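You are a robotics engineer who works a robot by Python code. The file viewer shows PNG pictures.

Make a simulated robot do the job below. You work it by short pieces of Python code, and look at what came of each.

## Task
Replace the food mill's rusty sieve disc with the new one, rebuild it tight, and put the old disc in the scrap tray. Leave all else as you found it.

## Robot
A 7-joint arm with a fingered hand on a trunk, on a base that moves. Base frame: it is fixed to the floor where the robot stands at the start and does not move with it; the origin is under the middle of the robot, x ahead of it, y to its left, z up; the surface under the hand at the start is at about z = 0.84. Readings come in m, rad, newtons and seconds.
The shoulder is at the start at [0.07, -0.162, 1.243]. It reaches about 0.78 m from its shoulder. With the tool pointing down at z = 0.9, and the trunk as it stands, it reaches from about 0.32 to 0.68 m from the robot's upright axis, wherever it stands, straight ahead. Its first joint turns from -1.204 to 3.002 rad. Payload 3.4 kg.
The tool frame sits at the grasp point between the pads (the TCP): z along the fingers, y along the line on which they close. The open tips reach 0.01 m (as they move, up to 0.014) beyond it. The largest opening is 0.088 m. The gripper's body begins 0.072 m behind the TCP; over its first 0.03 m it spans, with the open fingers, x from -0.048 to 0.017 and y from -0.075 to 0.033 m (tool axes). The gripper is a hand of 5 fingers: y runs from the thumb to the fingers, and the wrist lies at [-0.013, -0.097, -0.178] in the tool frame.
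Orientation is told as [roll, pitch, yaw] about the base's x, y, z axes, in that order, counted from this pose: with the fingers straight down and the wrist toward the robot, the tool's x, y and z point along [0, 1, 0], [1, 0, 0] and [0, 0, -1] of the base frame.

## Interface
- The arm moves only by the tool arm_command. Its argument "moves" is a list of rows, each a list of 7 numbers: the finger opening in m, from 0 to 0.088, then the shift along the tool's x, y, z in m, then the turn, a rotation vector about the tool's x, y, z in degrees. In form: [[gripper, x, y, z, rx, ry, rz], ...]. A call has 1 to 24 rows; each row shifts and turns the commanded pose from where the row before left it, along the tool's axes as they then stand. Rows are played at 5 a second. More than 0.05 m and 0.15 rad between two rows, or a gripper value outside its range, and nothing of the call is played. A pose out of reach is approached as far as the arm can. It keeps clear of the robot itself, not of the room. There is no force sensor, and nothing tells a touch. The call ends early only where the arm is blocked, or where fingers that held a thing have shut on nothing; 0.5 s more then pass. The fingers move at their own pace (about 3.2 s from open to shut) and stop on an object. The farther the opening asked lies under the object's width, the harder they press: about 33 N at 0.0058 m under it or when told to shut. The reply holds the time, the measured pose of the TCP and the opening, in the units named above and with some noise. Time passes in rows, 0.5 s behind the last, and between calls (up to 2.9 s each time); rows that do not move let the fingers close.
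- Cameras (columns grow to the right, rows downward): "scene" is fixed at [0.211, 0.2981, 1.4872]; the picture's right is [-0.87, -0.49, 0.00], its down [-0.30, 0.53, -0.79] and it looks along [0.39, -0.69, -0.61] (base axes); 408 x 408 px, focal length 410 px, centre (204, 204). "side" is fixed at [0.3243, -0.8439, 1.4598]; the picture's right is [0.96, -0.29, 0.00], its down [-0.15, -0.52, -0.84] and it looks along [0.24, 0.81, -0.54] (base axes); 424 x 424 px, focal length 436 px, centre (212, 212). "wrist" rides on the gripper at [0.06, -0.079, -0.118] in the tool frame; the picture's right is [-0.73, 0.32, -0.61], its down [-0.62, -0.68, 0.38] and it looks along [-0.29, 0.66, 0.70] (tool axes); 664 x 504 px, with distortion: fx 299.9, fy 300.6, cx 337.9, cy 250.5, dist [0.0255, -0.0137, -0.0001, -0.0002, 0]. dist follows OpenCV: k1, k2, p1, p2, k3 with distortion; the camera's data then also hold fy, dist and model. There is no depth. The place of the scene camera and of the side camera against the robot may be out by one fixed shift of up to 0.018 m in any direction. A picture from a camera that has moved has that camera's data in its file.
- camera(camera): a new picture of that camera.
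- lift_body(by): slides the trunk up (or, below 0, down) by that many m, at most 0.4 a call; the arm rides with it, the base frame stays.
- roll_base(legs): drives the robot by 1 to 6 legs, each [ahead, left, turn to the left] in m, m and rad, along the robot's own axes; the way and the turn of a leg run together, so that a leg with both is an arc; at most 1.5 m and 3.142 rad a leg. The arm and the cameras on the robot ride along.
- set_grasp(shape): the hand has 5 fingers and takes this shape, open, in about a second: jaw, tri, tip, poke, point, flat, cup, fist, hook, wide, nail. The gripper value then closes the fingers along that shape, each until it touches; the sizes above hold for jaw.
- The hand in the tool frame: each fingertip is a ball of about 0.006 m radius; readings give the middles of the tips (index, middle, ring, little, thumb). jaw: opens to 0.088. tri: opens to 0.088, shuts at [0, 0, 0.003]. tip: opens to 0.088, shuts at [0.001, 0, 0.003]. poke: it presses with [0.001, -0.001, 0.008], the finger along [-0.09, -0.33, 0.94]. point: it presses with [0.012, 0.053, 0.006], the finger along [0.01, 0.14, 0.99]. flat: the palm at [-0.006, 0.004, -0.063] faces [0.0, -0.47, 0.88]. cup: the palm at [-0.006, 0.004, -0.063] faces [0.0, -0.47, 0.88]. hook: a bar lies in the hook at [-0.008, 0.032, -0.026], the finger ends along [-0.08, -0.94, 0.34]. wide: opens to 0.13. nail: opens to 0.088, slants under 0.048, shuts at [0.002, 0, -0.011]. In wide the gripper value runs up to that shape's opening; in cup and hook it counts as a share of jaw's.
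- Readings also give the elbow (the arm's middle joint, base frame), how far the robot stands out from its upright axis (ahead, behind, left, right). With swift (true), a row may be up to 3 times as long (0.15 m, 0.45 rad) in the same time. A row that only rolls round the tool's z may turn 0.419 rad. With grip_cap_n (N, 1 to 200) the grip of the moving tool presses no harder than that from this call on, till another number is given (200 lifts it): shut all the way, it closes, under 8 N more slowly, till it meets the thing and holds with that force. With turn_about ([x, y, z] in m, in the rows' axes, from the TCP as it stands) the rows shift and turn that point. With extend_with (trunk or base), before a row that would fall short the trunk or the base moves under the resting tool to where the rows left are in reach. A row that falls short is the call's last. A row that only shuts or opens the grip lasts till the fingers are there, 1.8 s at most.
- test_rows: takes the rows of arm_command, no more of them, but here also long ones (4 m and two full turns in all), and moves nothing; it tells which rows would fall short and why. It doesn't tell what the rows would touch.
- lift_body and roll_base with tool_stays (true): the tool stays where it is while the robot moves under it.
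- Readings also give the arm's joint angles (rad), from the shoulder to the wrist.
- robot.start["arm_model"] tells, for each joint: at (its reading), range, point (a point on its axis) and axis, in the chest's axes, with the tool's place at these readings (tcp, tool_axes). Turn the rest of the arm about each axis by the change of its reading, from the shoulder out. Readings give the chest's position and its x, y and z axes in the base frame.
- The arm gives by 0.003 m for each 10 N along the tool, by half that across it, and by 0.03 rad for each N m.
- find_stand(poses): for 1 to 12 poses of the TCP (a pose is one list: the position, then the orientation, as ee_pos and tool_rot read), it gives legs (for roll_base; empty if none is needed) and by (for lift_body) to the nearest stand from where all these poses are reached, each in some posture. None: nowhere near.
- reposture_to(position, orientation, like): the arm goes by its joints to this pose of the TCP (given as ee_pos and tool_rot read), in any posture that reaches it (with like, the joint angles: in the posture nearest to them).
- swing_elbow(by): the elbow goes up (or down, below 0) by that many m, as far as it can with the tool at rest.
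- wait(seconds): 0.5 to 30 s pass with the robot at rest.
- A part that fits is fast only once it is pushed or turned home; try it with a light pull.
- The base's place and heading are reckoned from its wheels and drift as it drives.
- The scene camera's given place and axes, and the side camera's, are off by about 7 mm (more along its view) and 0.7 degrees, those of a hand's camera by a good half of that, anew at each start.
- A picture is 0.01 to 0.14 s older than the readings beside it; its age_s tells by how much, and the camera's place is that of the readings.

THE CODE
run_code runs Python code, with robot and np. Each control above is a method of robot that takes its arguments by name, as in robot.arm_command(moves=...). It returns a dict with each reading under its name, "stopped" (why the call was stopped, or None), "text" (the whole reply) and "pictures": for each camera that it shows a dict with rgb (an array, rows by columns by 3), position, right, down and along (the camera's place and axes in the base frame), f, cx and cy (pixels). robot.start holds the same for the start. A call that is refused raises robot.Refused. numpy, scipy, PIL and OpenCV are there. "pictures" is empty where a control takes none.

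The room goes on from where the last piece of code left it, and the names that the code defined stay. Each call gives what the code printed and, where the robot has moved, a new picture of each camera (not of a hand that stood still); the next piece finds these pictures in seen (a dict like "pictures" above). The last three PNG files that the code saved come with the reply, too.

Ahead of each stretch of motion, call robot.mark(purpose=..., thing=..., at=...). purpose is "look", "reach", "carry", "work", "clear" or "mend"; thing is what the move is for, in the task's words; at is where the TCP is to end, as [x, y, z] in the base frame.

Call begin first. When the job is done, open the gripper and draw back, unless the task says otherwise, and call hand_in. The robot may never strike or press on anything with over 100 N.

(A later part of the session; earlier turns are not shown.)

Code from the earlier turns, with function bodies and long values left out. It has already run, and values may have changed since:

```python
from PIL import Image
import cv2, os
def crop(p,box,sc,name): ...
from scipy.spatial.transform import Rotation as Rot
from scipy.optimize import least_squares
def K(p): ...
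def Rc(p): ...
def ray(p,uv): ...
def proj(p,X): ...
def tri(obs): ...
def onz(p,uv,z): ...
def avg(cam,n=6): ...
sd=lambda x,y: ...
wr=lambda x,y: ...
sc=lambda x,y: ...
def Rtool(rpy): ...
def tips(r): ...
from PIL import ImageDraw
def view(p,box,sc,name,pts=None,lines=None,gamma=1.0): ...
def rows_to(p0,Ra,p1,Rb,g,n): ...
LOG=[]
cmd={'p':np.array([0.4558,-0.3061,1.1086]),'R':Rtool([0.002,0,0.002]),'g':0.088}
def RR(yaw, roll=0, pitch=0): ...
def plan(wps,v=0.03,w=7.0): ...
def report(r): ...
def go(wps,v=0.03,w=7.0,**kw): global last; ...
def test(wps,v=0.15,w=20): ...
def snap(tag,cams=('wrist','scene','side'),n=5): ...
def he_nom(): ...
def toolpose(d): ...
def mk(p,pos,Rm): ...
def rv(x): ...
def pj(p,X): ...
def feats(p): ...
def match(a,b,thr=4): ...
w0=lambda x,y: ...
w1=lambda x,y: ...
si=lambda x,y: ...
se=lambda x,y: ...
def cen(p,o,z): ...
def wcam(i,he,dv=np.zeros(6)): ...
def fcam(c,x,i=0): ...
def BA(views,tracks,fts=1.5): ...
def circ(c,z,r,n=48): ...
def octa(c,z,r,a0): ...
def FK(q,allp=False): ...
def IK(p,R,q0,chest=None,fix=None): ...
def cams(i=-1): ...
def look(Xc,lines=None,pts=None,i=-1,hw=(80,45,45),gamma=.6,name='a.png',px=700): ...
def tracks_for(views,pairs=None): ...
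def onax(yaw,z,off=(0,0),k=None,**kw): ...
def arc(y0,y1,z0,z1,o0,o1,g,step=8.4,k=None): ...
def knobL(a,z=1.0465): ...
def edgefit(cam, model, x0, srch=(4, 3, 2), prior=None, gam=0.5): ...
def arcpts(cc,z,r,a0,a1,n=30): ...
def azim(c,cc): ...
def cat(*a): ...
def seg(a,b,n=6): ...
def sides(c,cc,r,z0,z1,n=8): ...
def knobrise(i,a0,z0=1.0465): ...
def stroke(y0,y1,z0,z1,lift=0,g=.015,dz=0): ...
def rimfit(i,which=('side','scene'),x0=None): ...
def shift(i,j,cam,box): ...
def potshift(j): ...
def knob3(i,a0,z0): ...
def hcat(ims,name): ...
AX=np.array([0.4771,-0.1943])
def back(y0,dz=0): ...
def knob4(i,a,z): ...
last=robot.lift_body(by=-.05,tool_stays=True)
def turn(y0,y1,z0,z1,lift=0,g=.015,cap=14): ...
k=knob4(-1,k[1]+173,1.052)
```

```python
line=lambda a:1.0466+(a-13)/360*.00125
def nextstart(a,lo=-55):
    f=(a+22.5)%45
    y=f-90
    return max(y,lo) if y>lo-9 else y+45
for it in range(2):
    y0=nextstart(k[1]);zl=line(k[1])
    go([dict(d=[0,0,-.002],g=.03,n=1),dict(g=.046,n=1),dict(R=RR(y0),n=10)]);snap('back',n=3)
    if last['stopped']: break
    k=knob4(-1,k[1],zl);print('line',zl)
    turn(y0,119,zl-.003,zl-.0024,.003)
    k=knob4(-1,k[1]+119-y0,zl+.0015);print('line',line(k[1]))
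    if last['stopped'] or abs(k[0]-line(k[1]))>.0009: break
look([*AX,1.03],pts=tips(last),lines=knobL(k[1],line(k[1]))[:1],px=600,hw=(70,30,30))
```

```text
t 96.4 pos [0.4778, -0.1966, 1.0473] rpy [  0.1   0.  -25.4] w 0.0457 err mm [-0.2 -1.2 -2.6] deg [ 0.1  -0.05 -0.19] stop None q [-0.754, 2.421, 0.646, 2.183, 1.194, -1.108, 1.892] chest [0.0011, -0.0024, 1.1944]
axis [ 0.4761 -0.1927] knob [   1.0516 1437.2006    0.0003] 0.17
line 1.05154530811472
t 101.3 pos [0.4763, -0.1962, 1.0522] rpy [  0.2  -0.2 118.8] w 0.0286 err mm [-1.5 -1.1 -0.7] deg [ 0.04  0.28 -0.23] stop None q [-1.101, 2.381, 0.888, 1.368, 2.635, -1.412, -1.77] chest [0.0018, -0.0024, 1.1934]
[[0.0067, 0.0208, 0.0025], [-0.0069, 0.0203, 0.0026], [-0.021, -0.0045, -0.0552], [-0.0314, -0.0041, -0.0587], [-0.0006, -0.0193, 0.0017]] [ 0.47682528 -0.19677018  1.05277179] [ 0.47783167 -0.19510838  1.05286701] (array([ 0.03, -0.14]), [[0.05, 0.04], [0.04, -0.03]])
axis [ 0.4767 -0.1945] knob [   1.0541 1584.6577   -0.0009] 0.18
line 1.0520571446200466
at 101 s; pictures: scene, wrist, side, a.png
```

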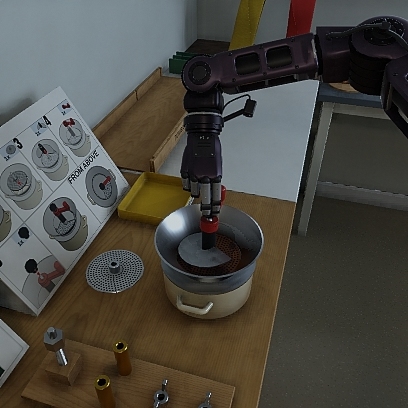

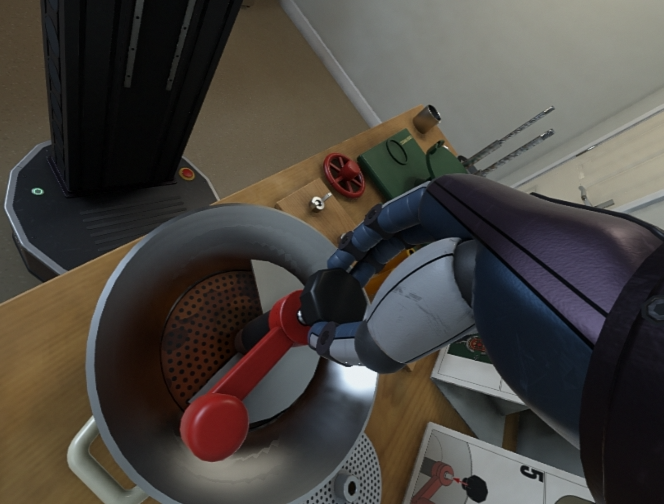

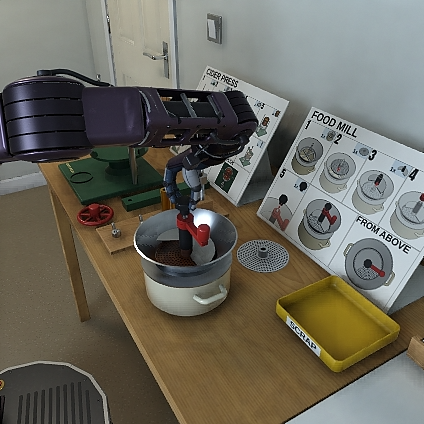

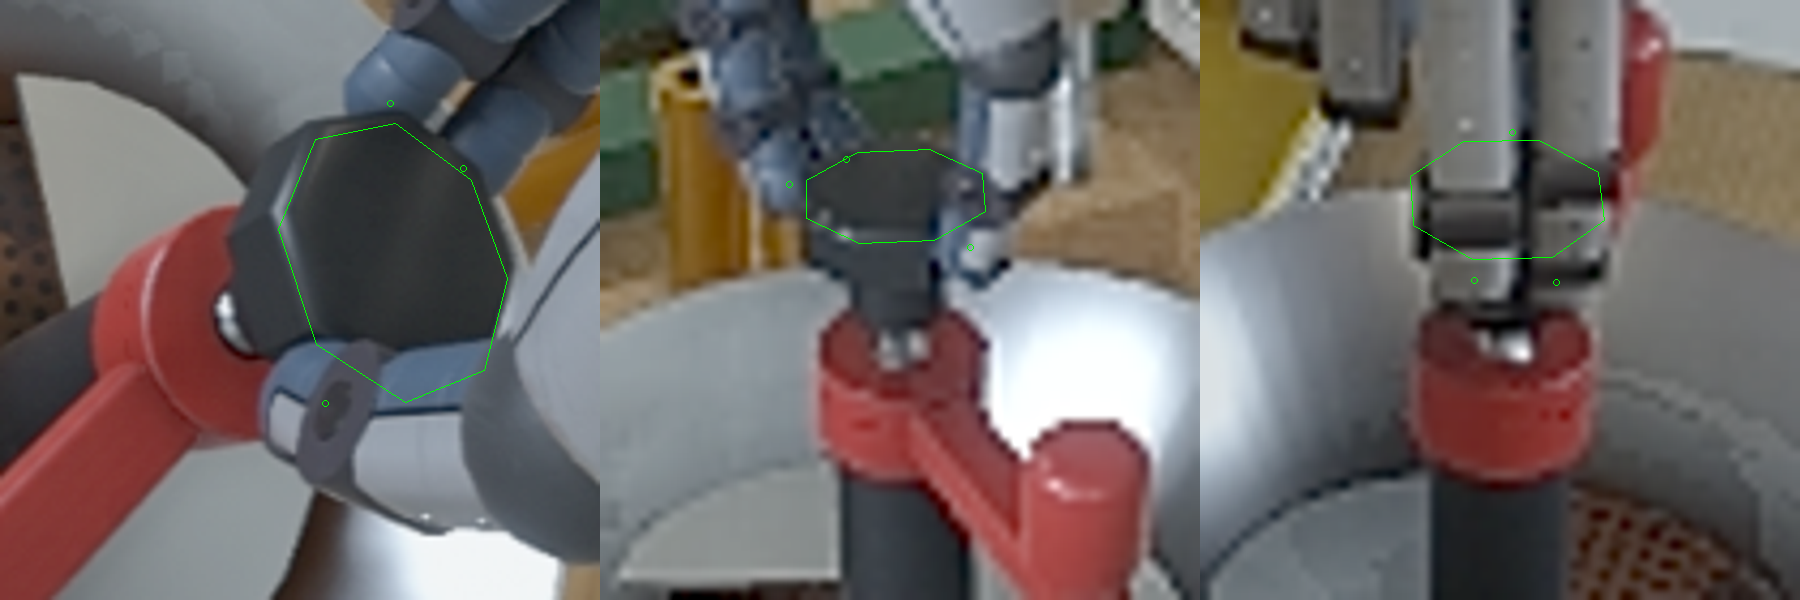

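```python
def ortho(c,z,xr=(.3,.85),yr=(-.6,.15),res=.001,marks=True):
    xs=np.arange(xr[1],xr[0],-res);ys=np.arange(yr[1],yr[0],-res);Xg,Yg=np.meshgrid(xs,ys,indexing='ij')
    u=(pj(c,np.c_[Xg.ravel(),Yg.ravel(),np.full(Xg.size,z)])-.5).astype(np.float32).reshape(*Xg.shape,2)
    im=Image.fromarray((255*(cv2.remap(c['rgb'],u[...,0],u[...,1],cv2.INTER_CUBIC)/255.)**.7).astype(np.uint8));d=ImageDraw.Draw(im)
    if marks:
      for x in np.arange(.3,.9,.1):
        for y in np.arange(-.6,.2,.1):
            a,b=(yr[1]-y)/res,(xr[1]-x)/res;d.ellipse([a-2,b-2,a+2,b+2],fill=(0,255,0));d.text((a+3,b),'%.1f,%.1f'%(x,y),fill=(0,255,0))
    return im
c=cams(1);hcat([ortho(c['side'],.84),ortho(c['scene'],.84)],'a.png')
ND=np.array([0.6666,-0.1362])
cs=[cams(i)['wrist'] for i in(7,13,21,26)]
print(edgefit(cs+[c['side'],c['scene']],lambda x,c:arcpts(x,x[2],x[3],-80,110,40),[*ND,.8425,.06],srch=(2,1.5,1.2)))
```

```text
(array([ 0.66636152, -0.13666299,  0.84381844,  0.0596004 ]), 0.26)
at 101 s; pictures: a.png
```

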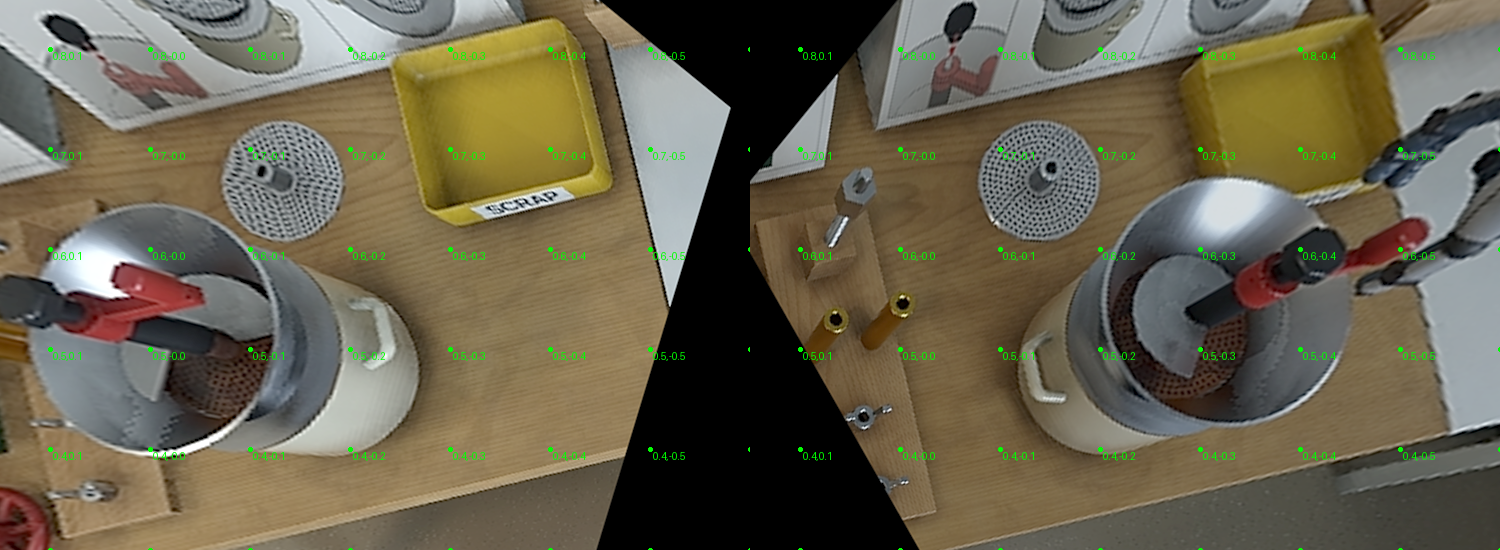

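```python
KS=np.array([0.435,-0.35])
robot.mark(purpose='carry',thing="food mill's black knob",at=[*KS,.865])
test([dict(d=[0,0,.02],R=RR(110),n=2),dict(p=[.465,-.24,1.10],R=RR(70),n=5),dict(p=[*KS,1.07],R=RR(10),n=8),dict(p=[*KS,.865],n=4)])
go([dict(d=[0,0,.005],R=RR(117),n=2),dict(d=[0,0,.015],R=RR(110),n=2)])
d=snap('knoboff');print(last['fingertips'],potshift(len(LOG)-1))
look([*AX,1.04],px=600,hw=(70,30,30))
```

```text
every row is in reach
t 102.6 pos [0.4786, -0.1958, 1.0727] rpy [  0.3  -0.1 109.6] w 0.0285 err mm [ 0.8 -0.7 -0.2] deg [-0.04  0.29 -0.39] stop None q [-1.033, 2.342, 0.874, 1.414, 2.648, -1.344, -1.621] chest [0.0015, -0.0027, 1.1934]
[[0.0067, 0.0208, 0.0025], [-0.0069, 0.0203, 0.0026], [-0.0216, -0.0043, -0.0554], [-0.0314, -0.0041, -0.0587], [0.0011, -0.0192, 0.0019]] (array([ 0.01, -0.14]), [[0.05, 0.05], [0.04, -0.03]])
at 103 s; pictures: scene, wrist, side, a.png
```

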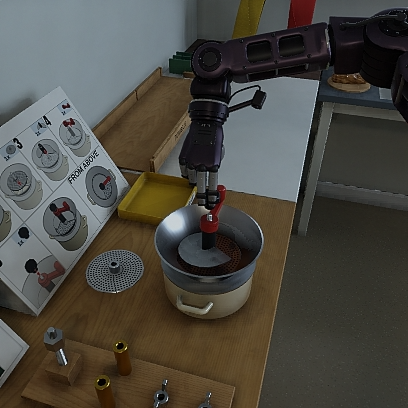

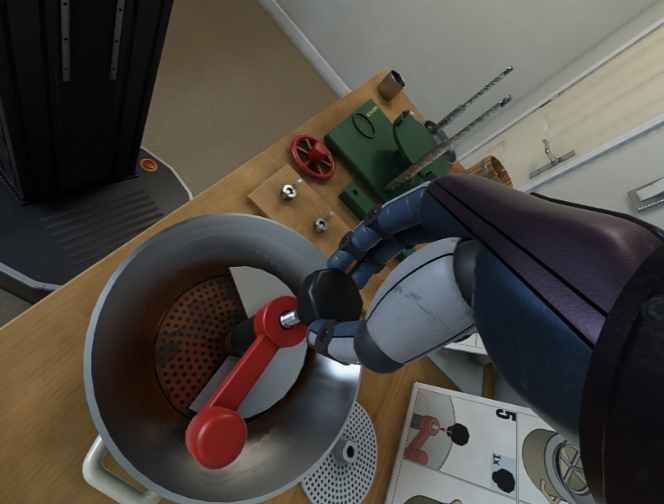

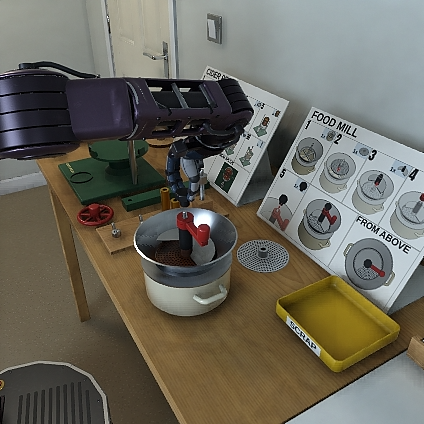

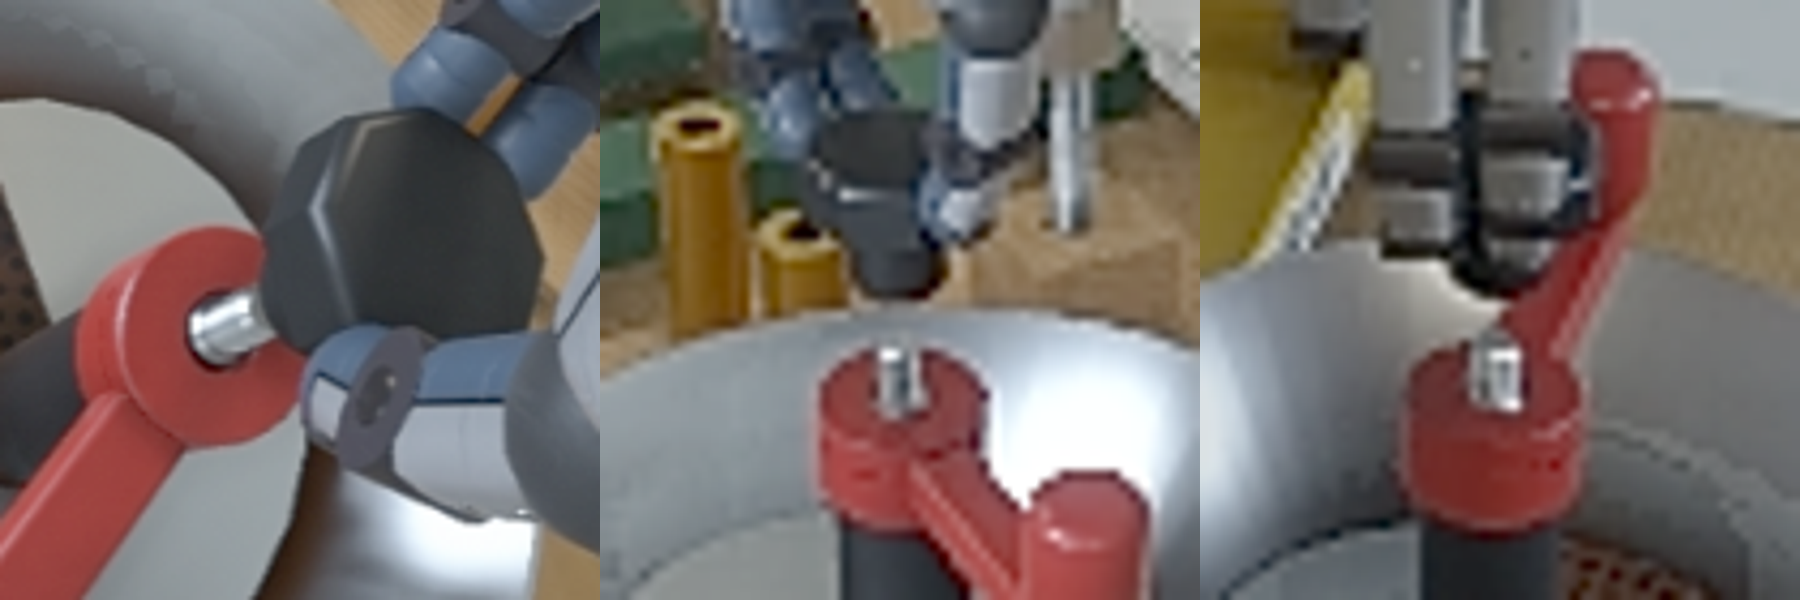

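```python
go([dict(p=[.465,-.24,1.10],R=RR(70),n=5),dict(p=[.44,-.33,1.085],R=RR(20),n=6),dict(p=[*KS,1.04],R=RR(10),n=2),dict(p=[*KS,.91],n=4),dict(p=[*KS,.88],n=2)])
d=snap('knobover');print(last['fingertips'],potshift(len(LOG)-1))
c=cams()['wrist'];kp=c['tp']+c['tR']@[-.0003,.002,-.0015]
look(kp,px=600,hw=(50,25,25),lines=[octa(kp,kp[2],.0176,1584.6-109),octa(kp,kp[2]-.0115,.0176,1584.6-109),circ(kp,kp[2]-.0253,.008)])
```

```text
t 107.5 pos [0.4327, -0.3493, 0.8801] rpy [0.1 0.1 9.8] w 0.0288 err mm [-2.3  0.7  0.1] deg [ 0.1   0.08 -0.2 ] stop None q [-0.927, 1.805, 0.291, 1.948, 0.805, -0.384, 0.929] chest [-0.0006, -0.003, 1.1932]
Traceback (most recent call last):
  File "code53", line 3, in <module>
    d=snap('knobover');print(last['fingertips'],potshift(len(LOG)-1))
                                                ~~~~~~~~^^^^^^^^^^^^
  File "code35", line 11, in potshift
    c=cams(0)[cam];u=pj(c,np.array(Xp)+np.array([[0,0,0],[.001,0,0],[0,.001,0]]));A.append((u[1:]-u[0]).T);b.append(shift(0,j,cam,box))
                                                                                                                    ~~~~~^^^^^^^^^^^^^
  File "code35", line 7, in shift
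    cc,M=cv2.findTransformECC(a[box[1]:box[3],box[0]:box[2]],b,M,cv2.MOTION_TRANSLATION,(3,100,1e-6),None,3);return M[:,2]-box[:2]
         ~~~~~~~~~~~~~~~~~~~~^^^^^^^^^^^^^^^^^^^^^^^^^^^^^^^^^^^^^^^^^^^^^^^^^^^^^^^^^^^^^^^^^^^^^^^^^^^^^^^
cv2.error: OpenCV(4.12.0) /io/opencv/modules/video/src/ecc.cpp:589: error: (-7:Iterations do not converge) The algorithm stopped before its convergence. The correlation is going to be minimized. Images may be uncorrelated or non-overlapped in function 'findTransformECC'
at 107 s; pictures: scene, wrist, side
```

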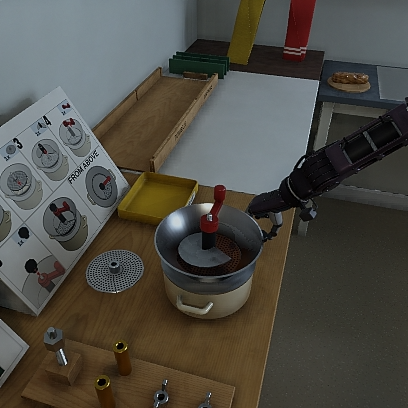

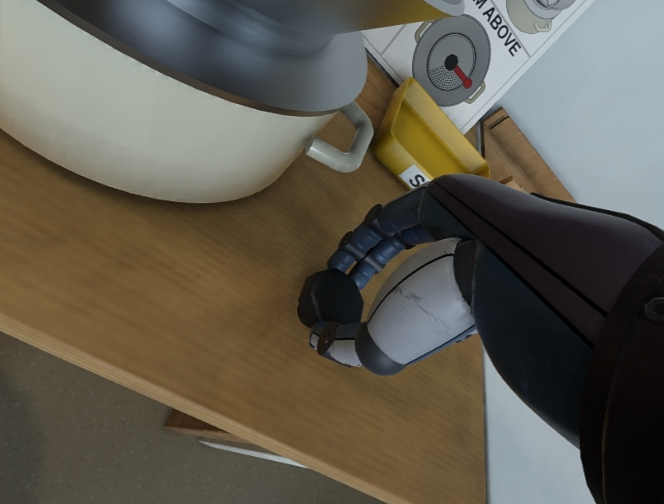

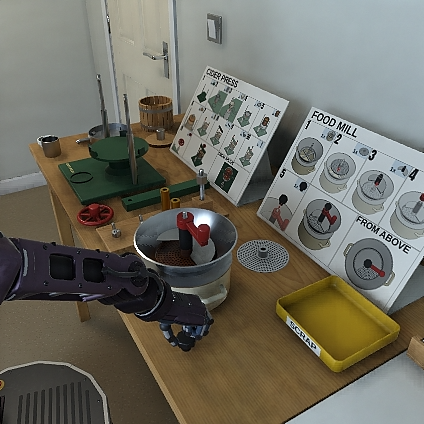

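```python
c=cams()['wrist'];kp=c['tp']+c['tR']@[-.0003,.002,-.0015]
LL=[octa(kp,kp[2],.0176,1584.6-109),octa(kp,kp[2]-.0115,.0176,1584.6-109),circ(kp,kp[2]-.0253,.008)]
hcat([view(c,(280,255,380,355),9,None,gamma=.45),view(c,(280,255,380,355),9,None,lines=LL,gamma=.45)],'a.png')
hcat([view(cams()['side'],(160,315,210,365),14,None,gamma=.5),view(cams()['side'],(160,315,210,365),14,None,lines=LL,gamma=.5)],'b.png')
```

```text
at 107 s; pictures: a.png, b.png
```

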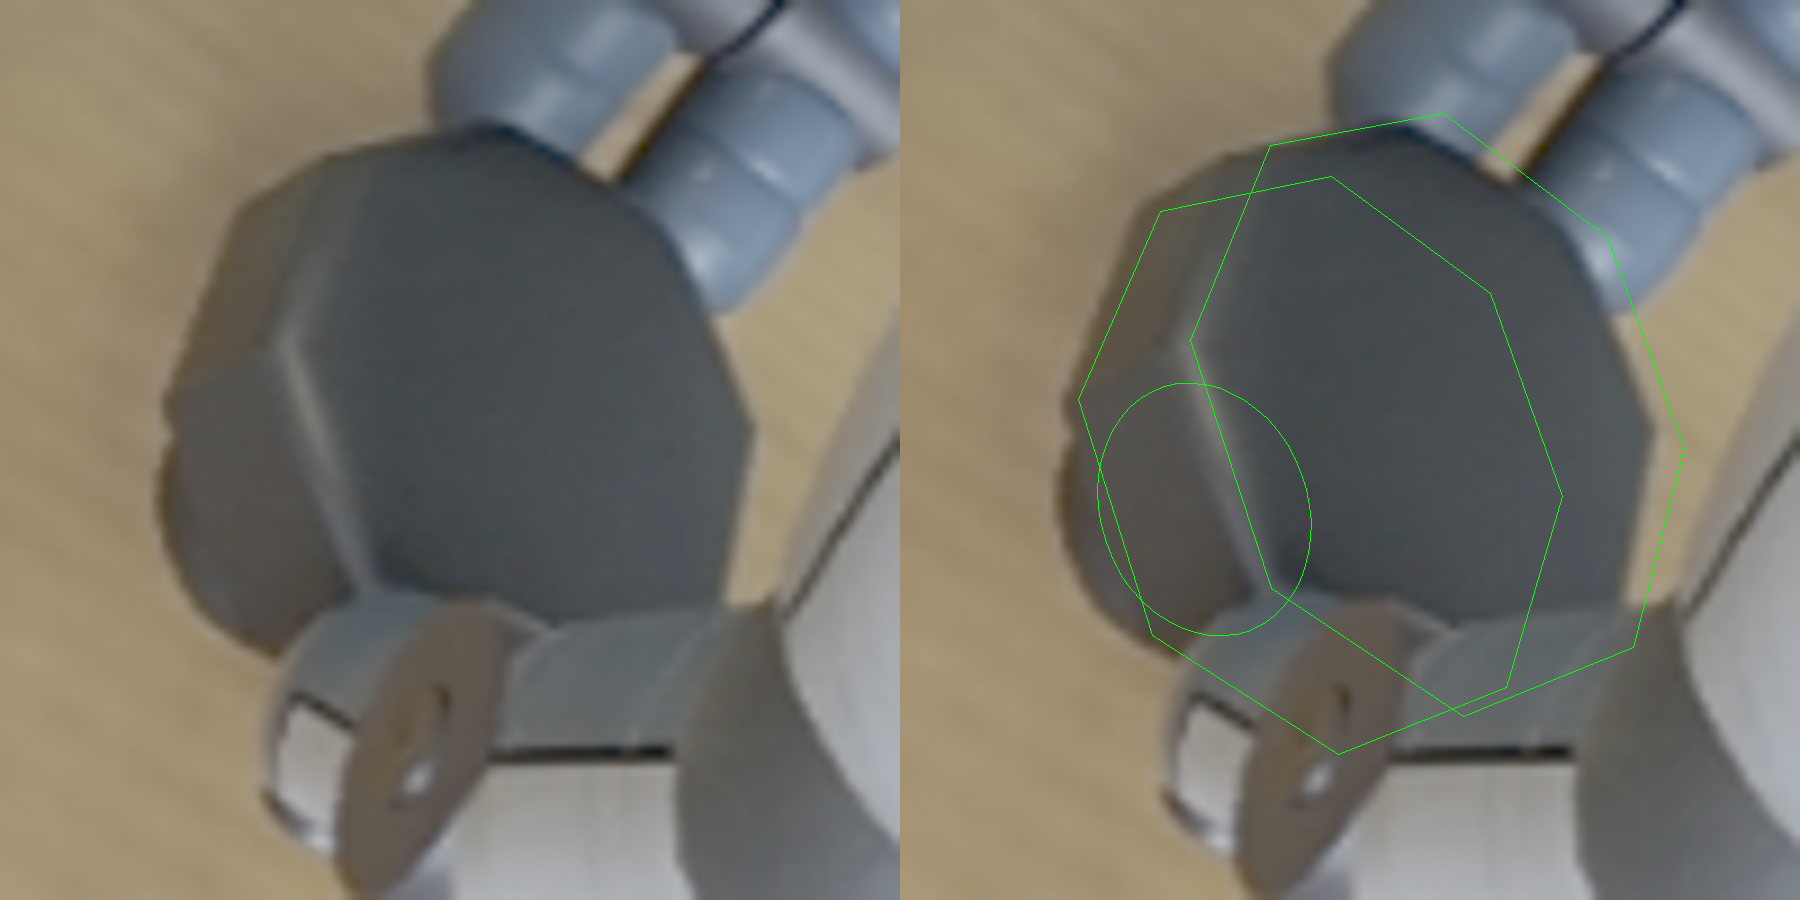

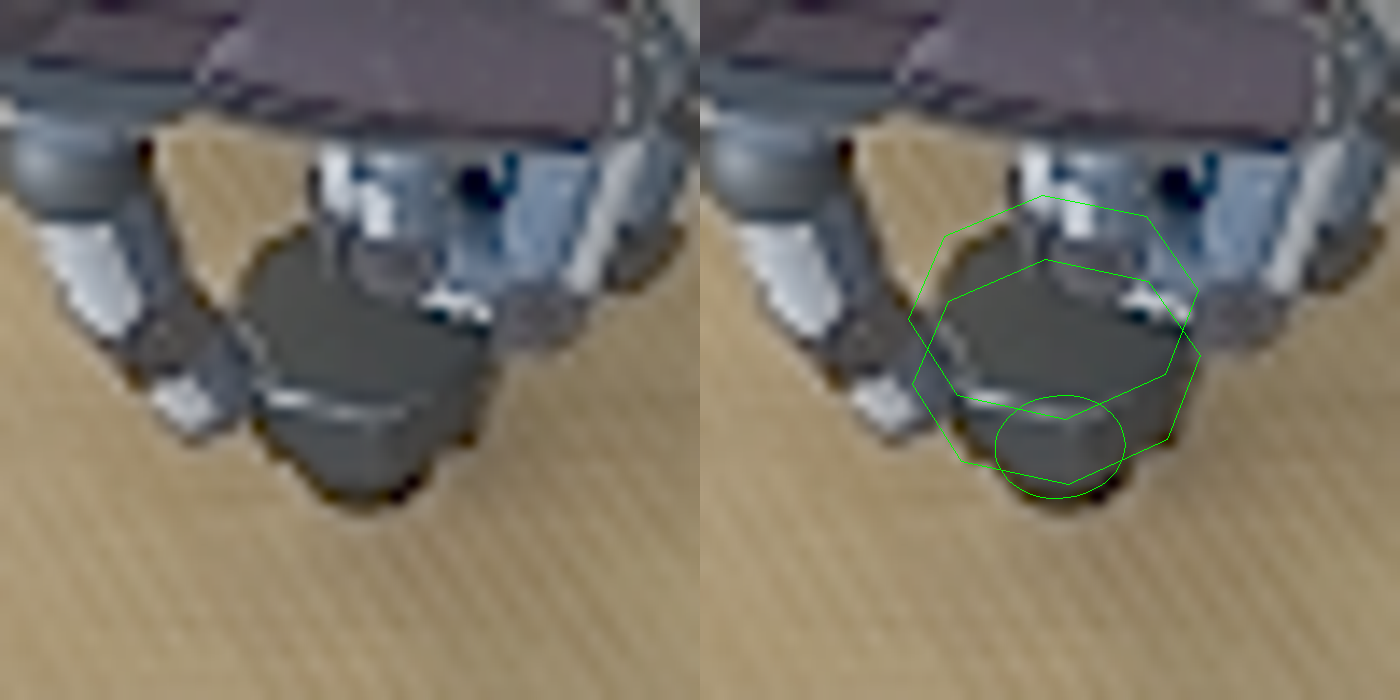

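```python
def pose_pts(x,Pl):  # x: pos(3), tilt rotvec xy (2), spin deg
    R=rv([x[3],x[4],0])@rv([0,0,np.radians(x[5])]);return np.atleast_2d(Pl)@R.T+x[:3]
a0=1584.6-109
OT=octa([0,0],0,.0176,0);OB=octa([0,0],-.0112,.0176,0)
x0=np.r_[kp,0,0,a0]
obs=[(OT,(510,120)),(OT,(655,215)),(OT,(757,432)),(OT,(283,342)),(OT,(340,150)),(OB,(235,208)),(OB,(163,400))]
ob=[]
for O,(u,v) in obs:
    uv=np.array([280+u/9,255+v/9]);j=np.linalg.norm(pj(c,pose_pts(x0,O))-uv,axis=1).argmin();ob.append((O[j],uv))
o=least_squares(lambda x:np.r_[np.concatenate([pj(c,pose_pts(x,p))[0]-uv for p,uv in ob]),(x[:3]-kp)/.004],x0,x_scale='jac');x1=o.x
print(c['tR'].T@(x1[:3]-c['tp']),np.degrees(c['tR'].T@[x1[3],x1[4],0]),x1[5],o.fun.round(1))
LL=[pose_pts(x1,O) for O in(OT,OB,circ([0,0],-.0253,.0085))]
hcat([view(c,(280,255,380,355),7,None,lines=LL,gamma=.45),view(cams()['side'],(160,315,210,365),14,None,lines=LL,gamma=.5)],'b.png')
```

```text
[0.00004826 0.00319313 0.0007395 ] [2.84035393 1.81087472 0.00222544] 1478.5454855355551 [-0.5 -1.3  1.2  1.  -0.8 -0.3 -0.2  0.1  0.6 -0.4 -0.3  0.6  0.1  0.4
  0.3  0.1 -0.6]
at 107 s; pictures: b.png
```

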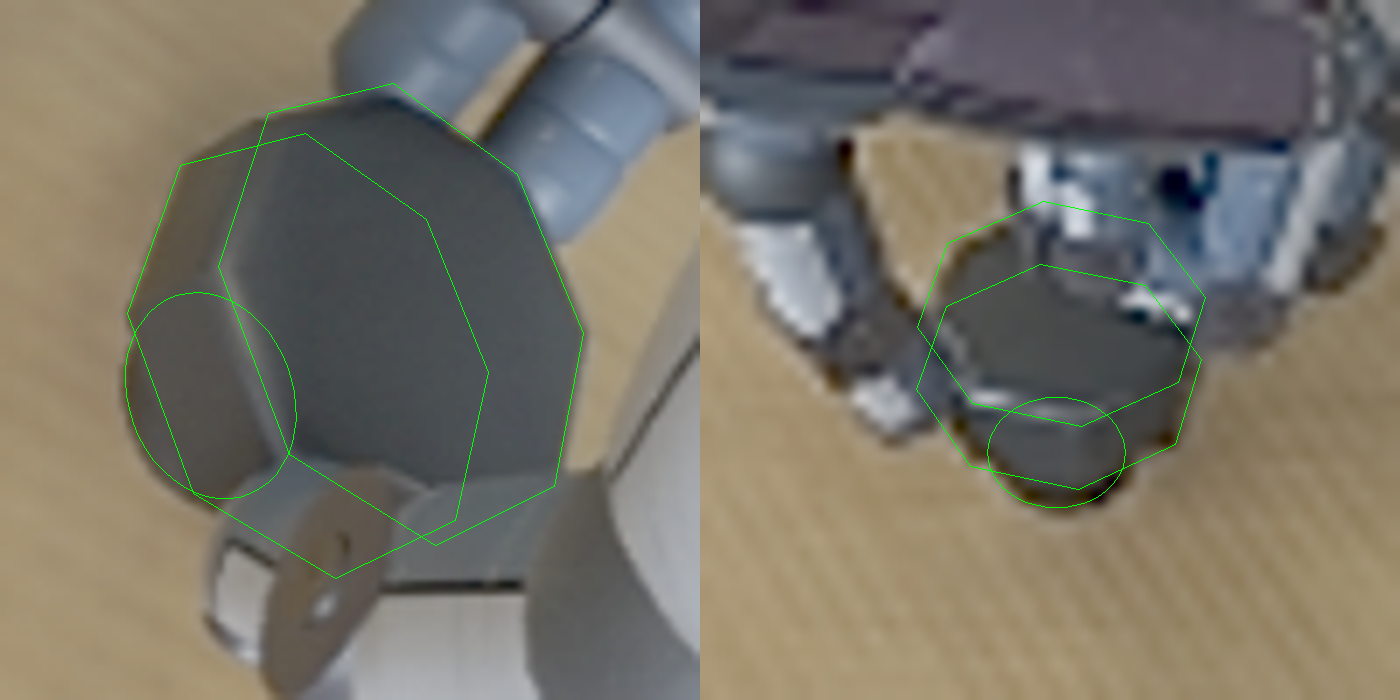

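```python
go([dict(p=[*KS,.870],n=1),dict(p=[*KS,.8655],n=2)])
d=snap('knobdown');print(last['fingertips'])
hcat([view(cams(i)['wrist'],(270,245,390,375),5,None,gamma=.45) for i in(-2,-1)]+[view(cams()['side'],(160,315,210,365),12,None,gamma=.5)],'b.png')
```

```text
t 108.5 pos [0.4344, -0.3498, 0.868] rpy [ 0.1 -0.1  9.8] w 0.0288 err mm [-0.6  0.2  2.5] deg [ 0.12 -0.04 -0.2 ] stop None q [-1.028, 1.836, 0.332, 1.911, 0.684, -0.339, 1.058] chest [-0.0001, -0.0022, 1.1956]
[[0.0067, 0.0208, 0.0025], [-0.0069, 0.0203, 0.0026], [-0.0216, -0.0043, -0.0554], [-0.0314, -0.0041, -0.0587], [-0.0004, -0.0191, 0.0022]]
at 108 s; pictures: scene, wrist, side, b.png
```

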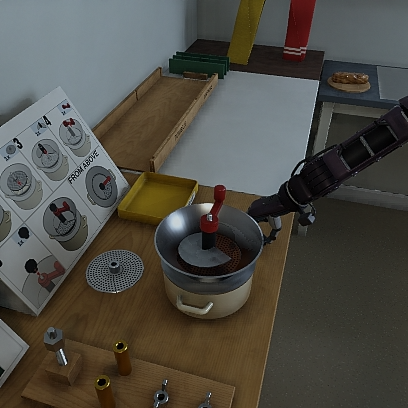

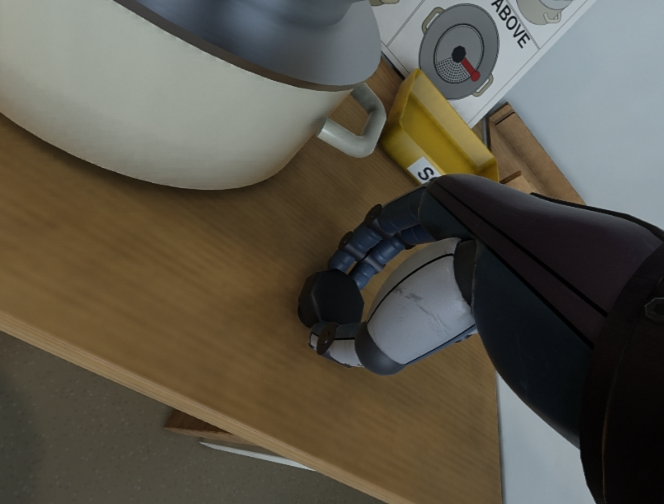

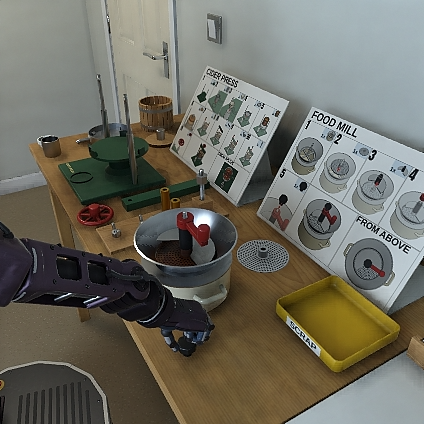

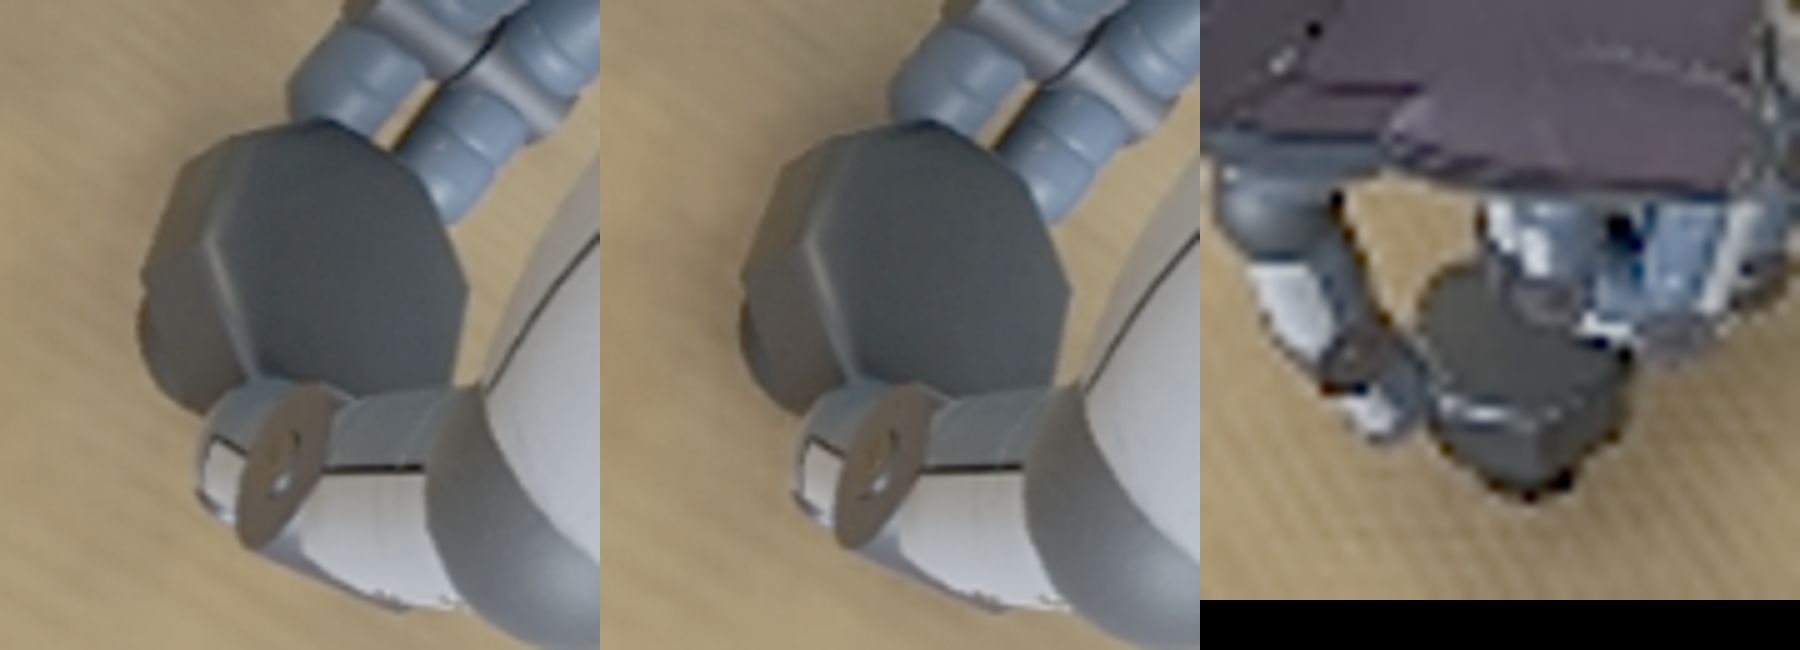

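```python
robot.mark(purpose='clear',thing="food mill's black knob",at=[*KS,.92])
go([dict(d=[0,0,.001],g=.034,n=2),dict(g=.048,n=1)])
d=snap('knobleft');iK=len(LOG)-1
c=cams()
hcat([view(c['wrist'],(270,245,390,375),5,None,gamma=.45),view(c['side'],(165,200,220,255),12,None,gamma=.6),view(c['scene'],(185,180,240,240),11,None,gamma=.5)],'b.png')
```

```text
t 110.2 pos [0.4341, -0.3513, 0.8664] rpy [0.1 0.1 9.8] w 0.0464 err mm [-0.9 -1.3 -0.1] deg [ 0.1   0.08 -0.2 ] stop None q [-1.033, 1.836, 0.333, 1.911, 0.682, -0.339, 1.058] chest [0.0004, -0.0025, 1.1954]
at 110 s; pictures: scene, wrist, side, b.png
```

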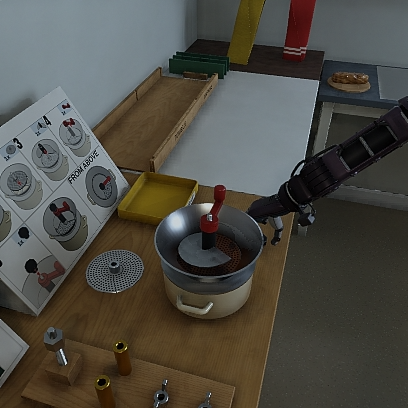

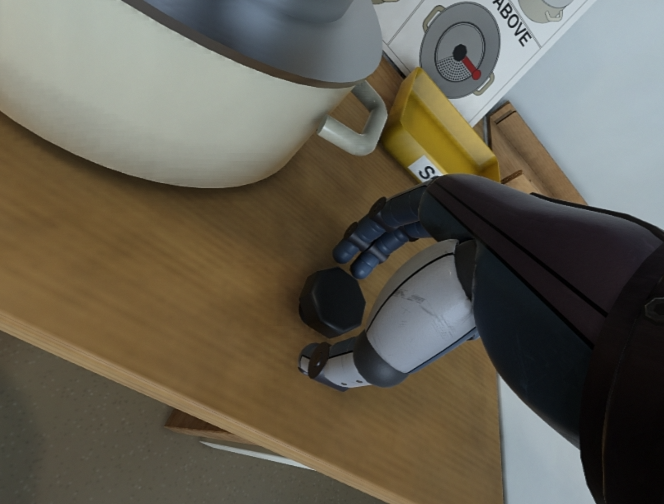

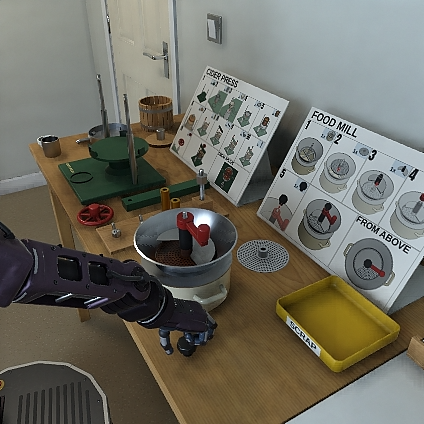

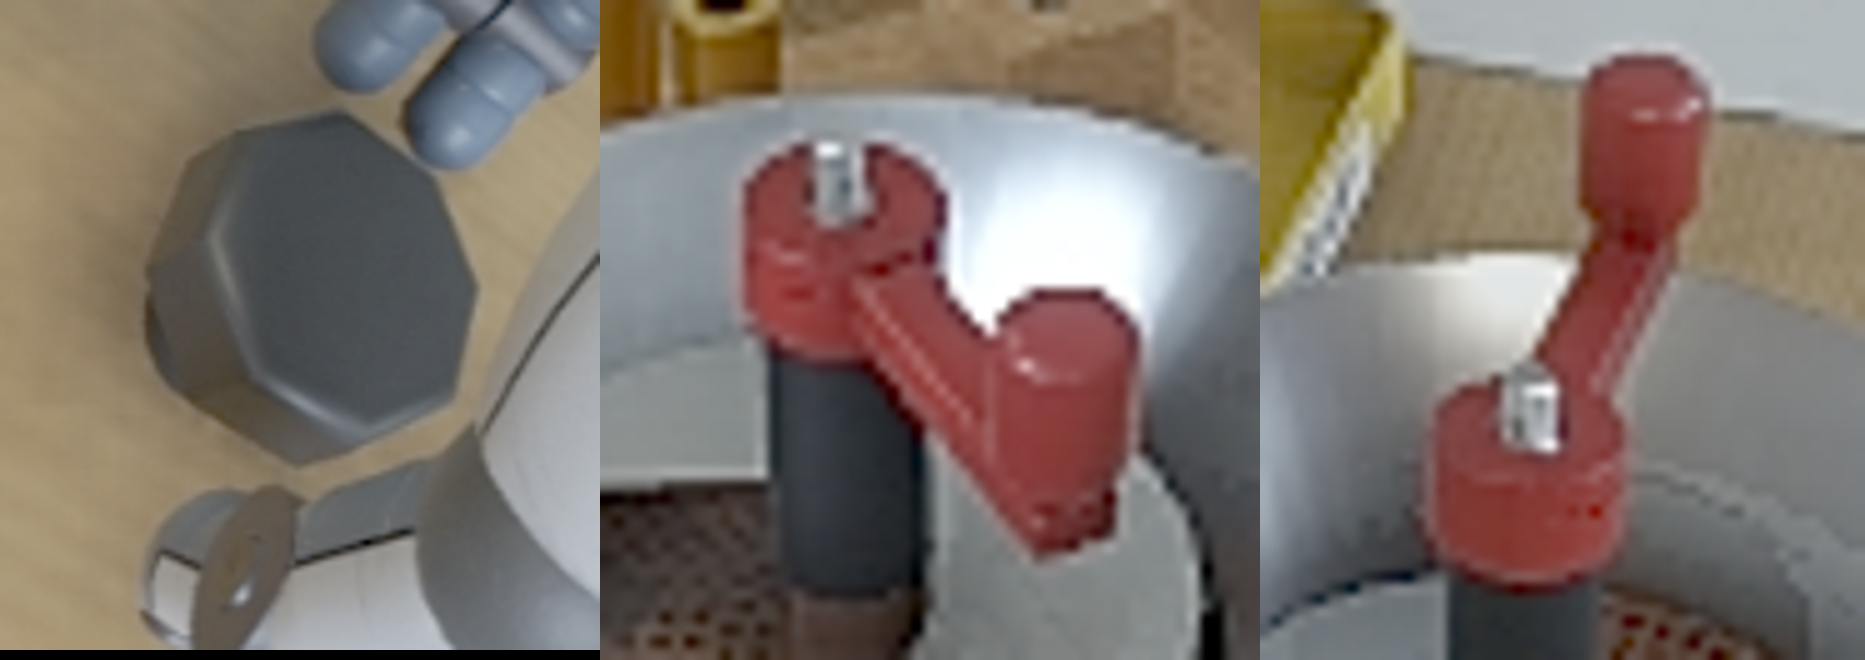

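```python
H,e=tri([(c['side'],(165+468/12,200+335/12)),(c['scene'],(185+387/11,180+90/11))]);print(H,e,np.degrees(np.arctan2(H[1]-AX[1],H[0]-AX[0])))
print(tri([(c['side'],(165+237/12,200+155/12)),(c['scene'],(185+272/11,180+383/11))]))
cy=12.0
robot.mark(purpose='reach',thing="food mill's red crank",at=[*AX,1.014])
W_=[dict(p=[*KS,.90],n=1),dict(p=[KS[0],KS[1],1.02],n=3),dict(p=[.445,-.32,1.058],n=1),dict(p=[.455,-.28,1.078],R=RR(cy),n=1,g=.05),dict(p=[.472,-.21,1.07],n=2),onax(cy,1.045,n=1)]
test(W_)
go(W_)
d=snap('overcrank');print(toolpose(d)[0])
look([*AX,1.02],pts=tips(last),lines=[circ(AX,1.0335,.004),circ(AX,1.0213,.0163)],px=600,hw=(70,35,35))
```

```text
[ 0.4933 -0.2641  1.0372] [array([-0.,  0.]), array([-0., -0.])] -76.93346385734544
(array([ 0.4768, -0.1956,  1.029 ]), [array([ 0.2, -0.1]), array([0.2, 0.2])])
would fall short: row 7, 8, 9 (row 7: joint 2, 7 at its end (1 is at the shoulder); short by 0.038 m and 0.0 rad; another posture of the arm reaches the last pose; with extend_with the robot looks for a place from which the rows are in reach)
t 112.9 pos [0.4523, -0.2838, 1.0777] rpy [ 0.6  0.  12.2] w 0.0487 err mm [-23.3 -89.5  32.7] deg [0.56 0.12 0.2 ] stop None q [-0.276, 2.56, -0.197, 2.1, -0.609, 0.115, 3.004] chest [0.0015, -0.003, 1.194]
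time: 112.9
ee_pos: [0.4523, -0.2838, 1.0777]
tool_rot: [0.01, 0.0, 0.213]
width: 0.0487
shape: tri
fingertips: [[0.0081, 0.0313, 0.0029], [-0.0069, 0.0315, 0.0026], [-0.0206, -0.006, -0.0475], [-0.0312, -0.0074, -0.0518], [0.0002, -0.0302, 0.0026]]
joint angles: [-0.276, 2.56, -0.197, 2.1, -0.609, 0.115, 3.004]
elbow: [0.1668, -0.3362, 1.4314]
out of reach, approached as far as the arm can: row 7 (row 7: joint 2, 7 at its end (1 is at the shoulder); short by 0.038 m and 0.017 rad)
joints allow a turn about the tool's z of: [0.0, -1.571]
trunk travel left (down, up): [-0.679, 0.261]
robot x, y, heading: [0.0014, -0.0002, 0.005]
stands out: [0.513, 0.261, 0.261, 0.406]
chest position: [0.0015, -0.003, 1.194]
chest axes: [[1.0, 0.0, -0.0003], [0.0, 1.0, 0.0021], [0.0003, -0.0021, 1.0]]
[ 0.45245279 -0.28461523  1.07848095]
at 113 s; pictures: scene, wrist, side, a.png
```

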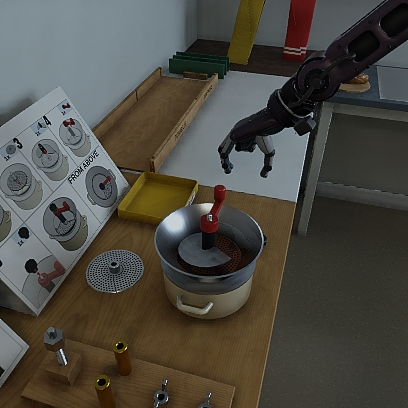

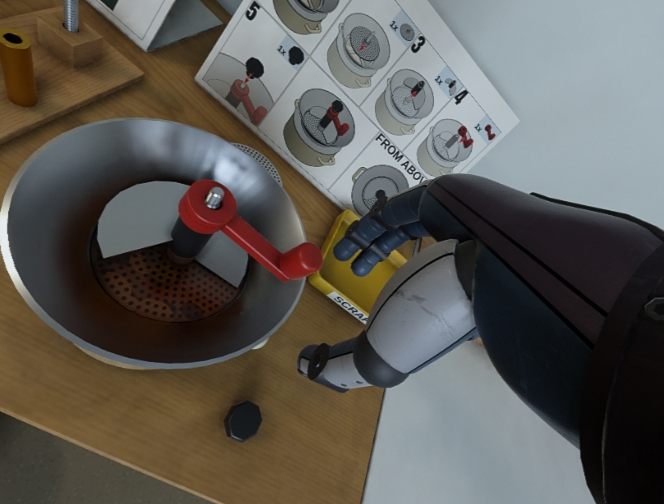

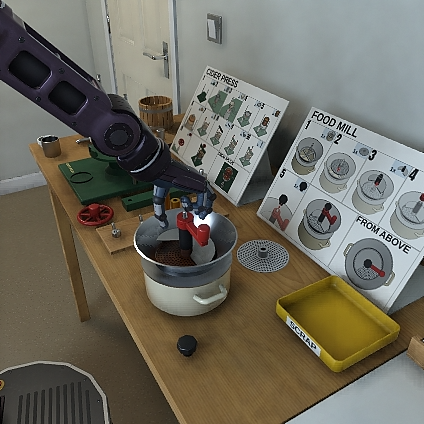

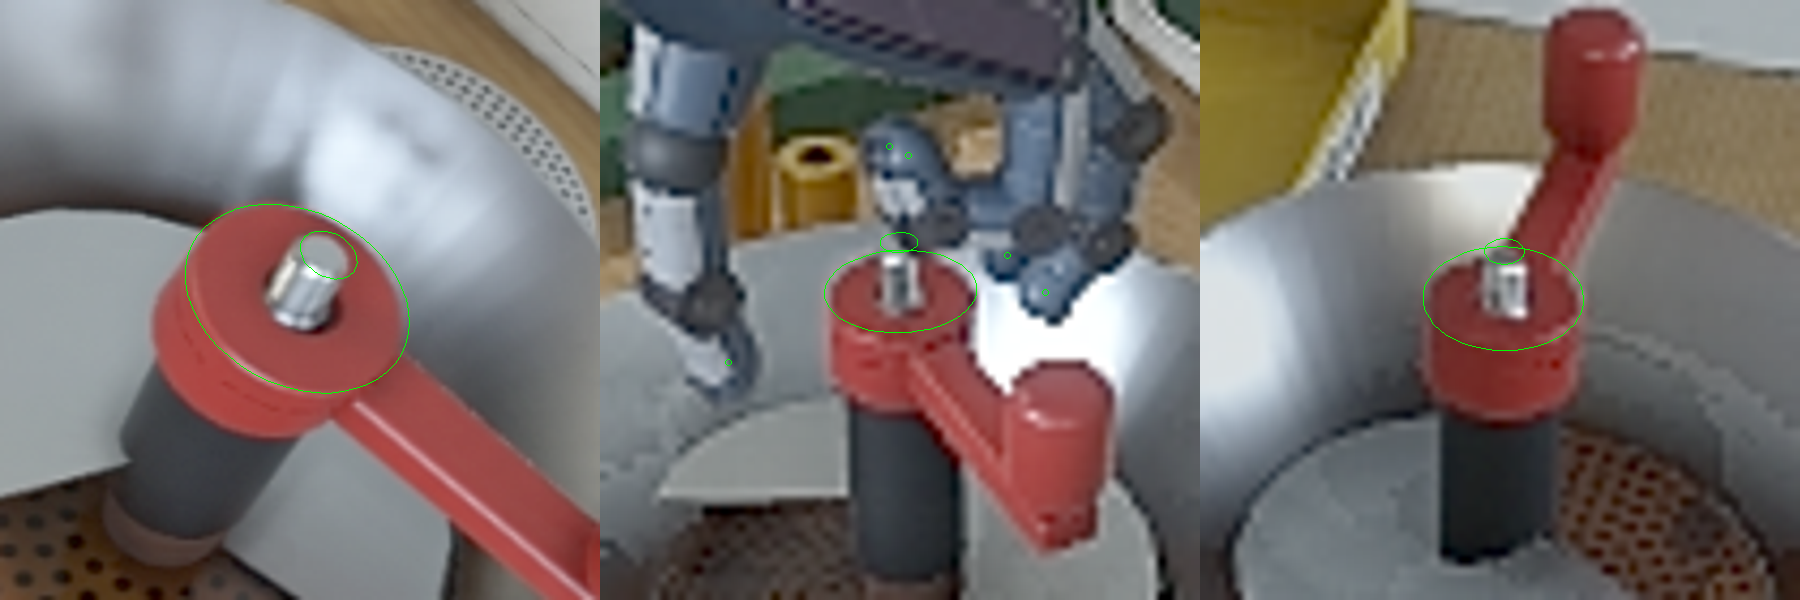

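```python
def resync():
    cmd['p'],cmd['R']=toolpose(LOG[-1])
resync()
_go=go
def go(wps,v=.03,w=7.,**kw):
    t=robot.test_rows(moves=plan(wps,v,w)[0])['text']
    if not t.startswith('every row'): raise RuntimeError(t)
    return _go(wps,v,w,**kw)
tg=onax(cy,1.07)
q0=np.array(last['joint angles']);q1,e=IK(tg['p'],tg['R'],np.array([-.6,2.3,.45,2.15,1.2,-.65,1.1]));print(q1.round(3),e)
for t in np.linspace(0,1,7):
    p,R=FK(q0+(q1-q0)*t);print((p+last['chest position']+[0,-.0033,-.001]).round(3),np.degrees(Rot.from_matrix(R@tg['R'].T).as_rotvec()).round(1))
test([dict(p=tg['p'],R=RR(25),n=4),dict(R=tg['R'],n=2)])
test([dict(p=tg['p']+[0,0,0.0],R=RR(12,0,-10),n=4),dict(R=tg['R'],n=2)])
test([dict(p=tg['p']+[0,0,0.0],R=RR(12,0,10),n=4),dict(R=tg['R'],n=2)])
```

```text
[-0.572  2.299  0.476  2.155  1.344 -0.644  1.085] 0.00017154278472295906
[ 0.454 -0.286  1.079] [0.4 0.2 0.2]
[ 0.482 -0.246  1.089] [ 5.5 -7.3  3.5]
[ 0.504 -0.221  1.099] [  7.7 -13.4   3.4]
[ 0.518 -0.21   1.103] [  7.2 -16.4   1.1]
[ 0.519 -0.207  1.098] [  4.9 -15.2  -1.6]
[ 0.505 -0.203  1.085] [ 2.  -9.4 -2.5]
[ 0.476 -0.195  1.071] [-0.1 -0.  -0. ]
would fall short: row 2, 4, 5, 6 (row 2: joint 2, 7 at its end (1 is at the shoulder); short by 0.026 m and 0.052 rad; another posture of the arm reaches the last pose; with extend_with the robot looks for a place from which the rows are in reach)
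would fall short: row 1, 2, 3, 4 (row 1: joint 2, 7 at its end (1 is at the shoulder); short by 0.019 m and 0.035 rad; another posture of the arm reaches the last pose; with extend_with the robot looks for a place from which the rows are in reach)
would fall short: row 1, 2, 3, 4 (row 1: joint 2, 7 at its end (1 is at the shoulder); short by 0.021 m and 0.035 rad; another posture of the arm reaches the last pose; with extend_with the robot looks for a place from which the rows are in reach)
at 113 s; pictures: scene, wrist, side
```

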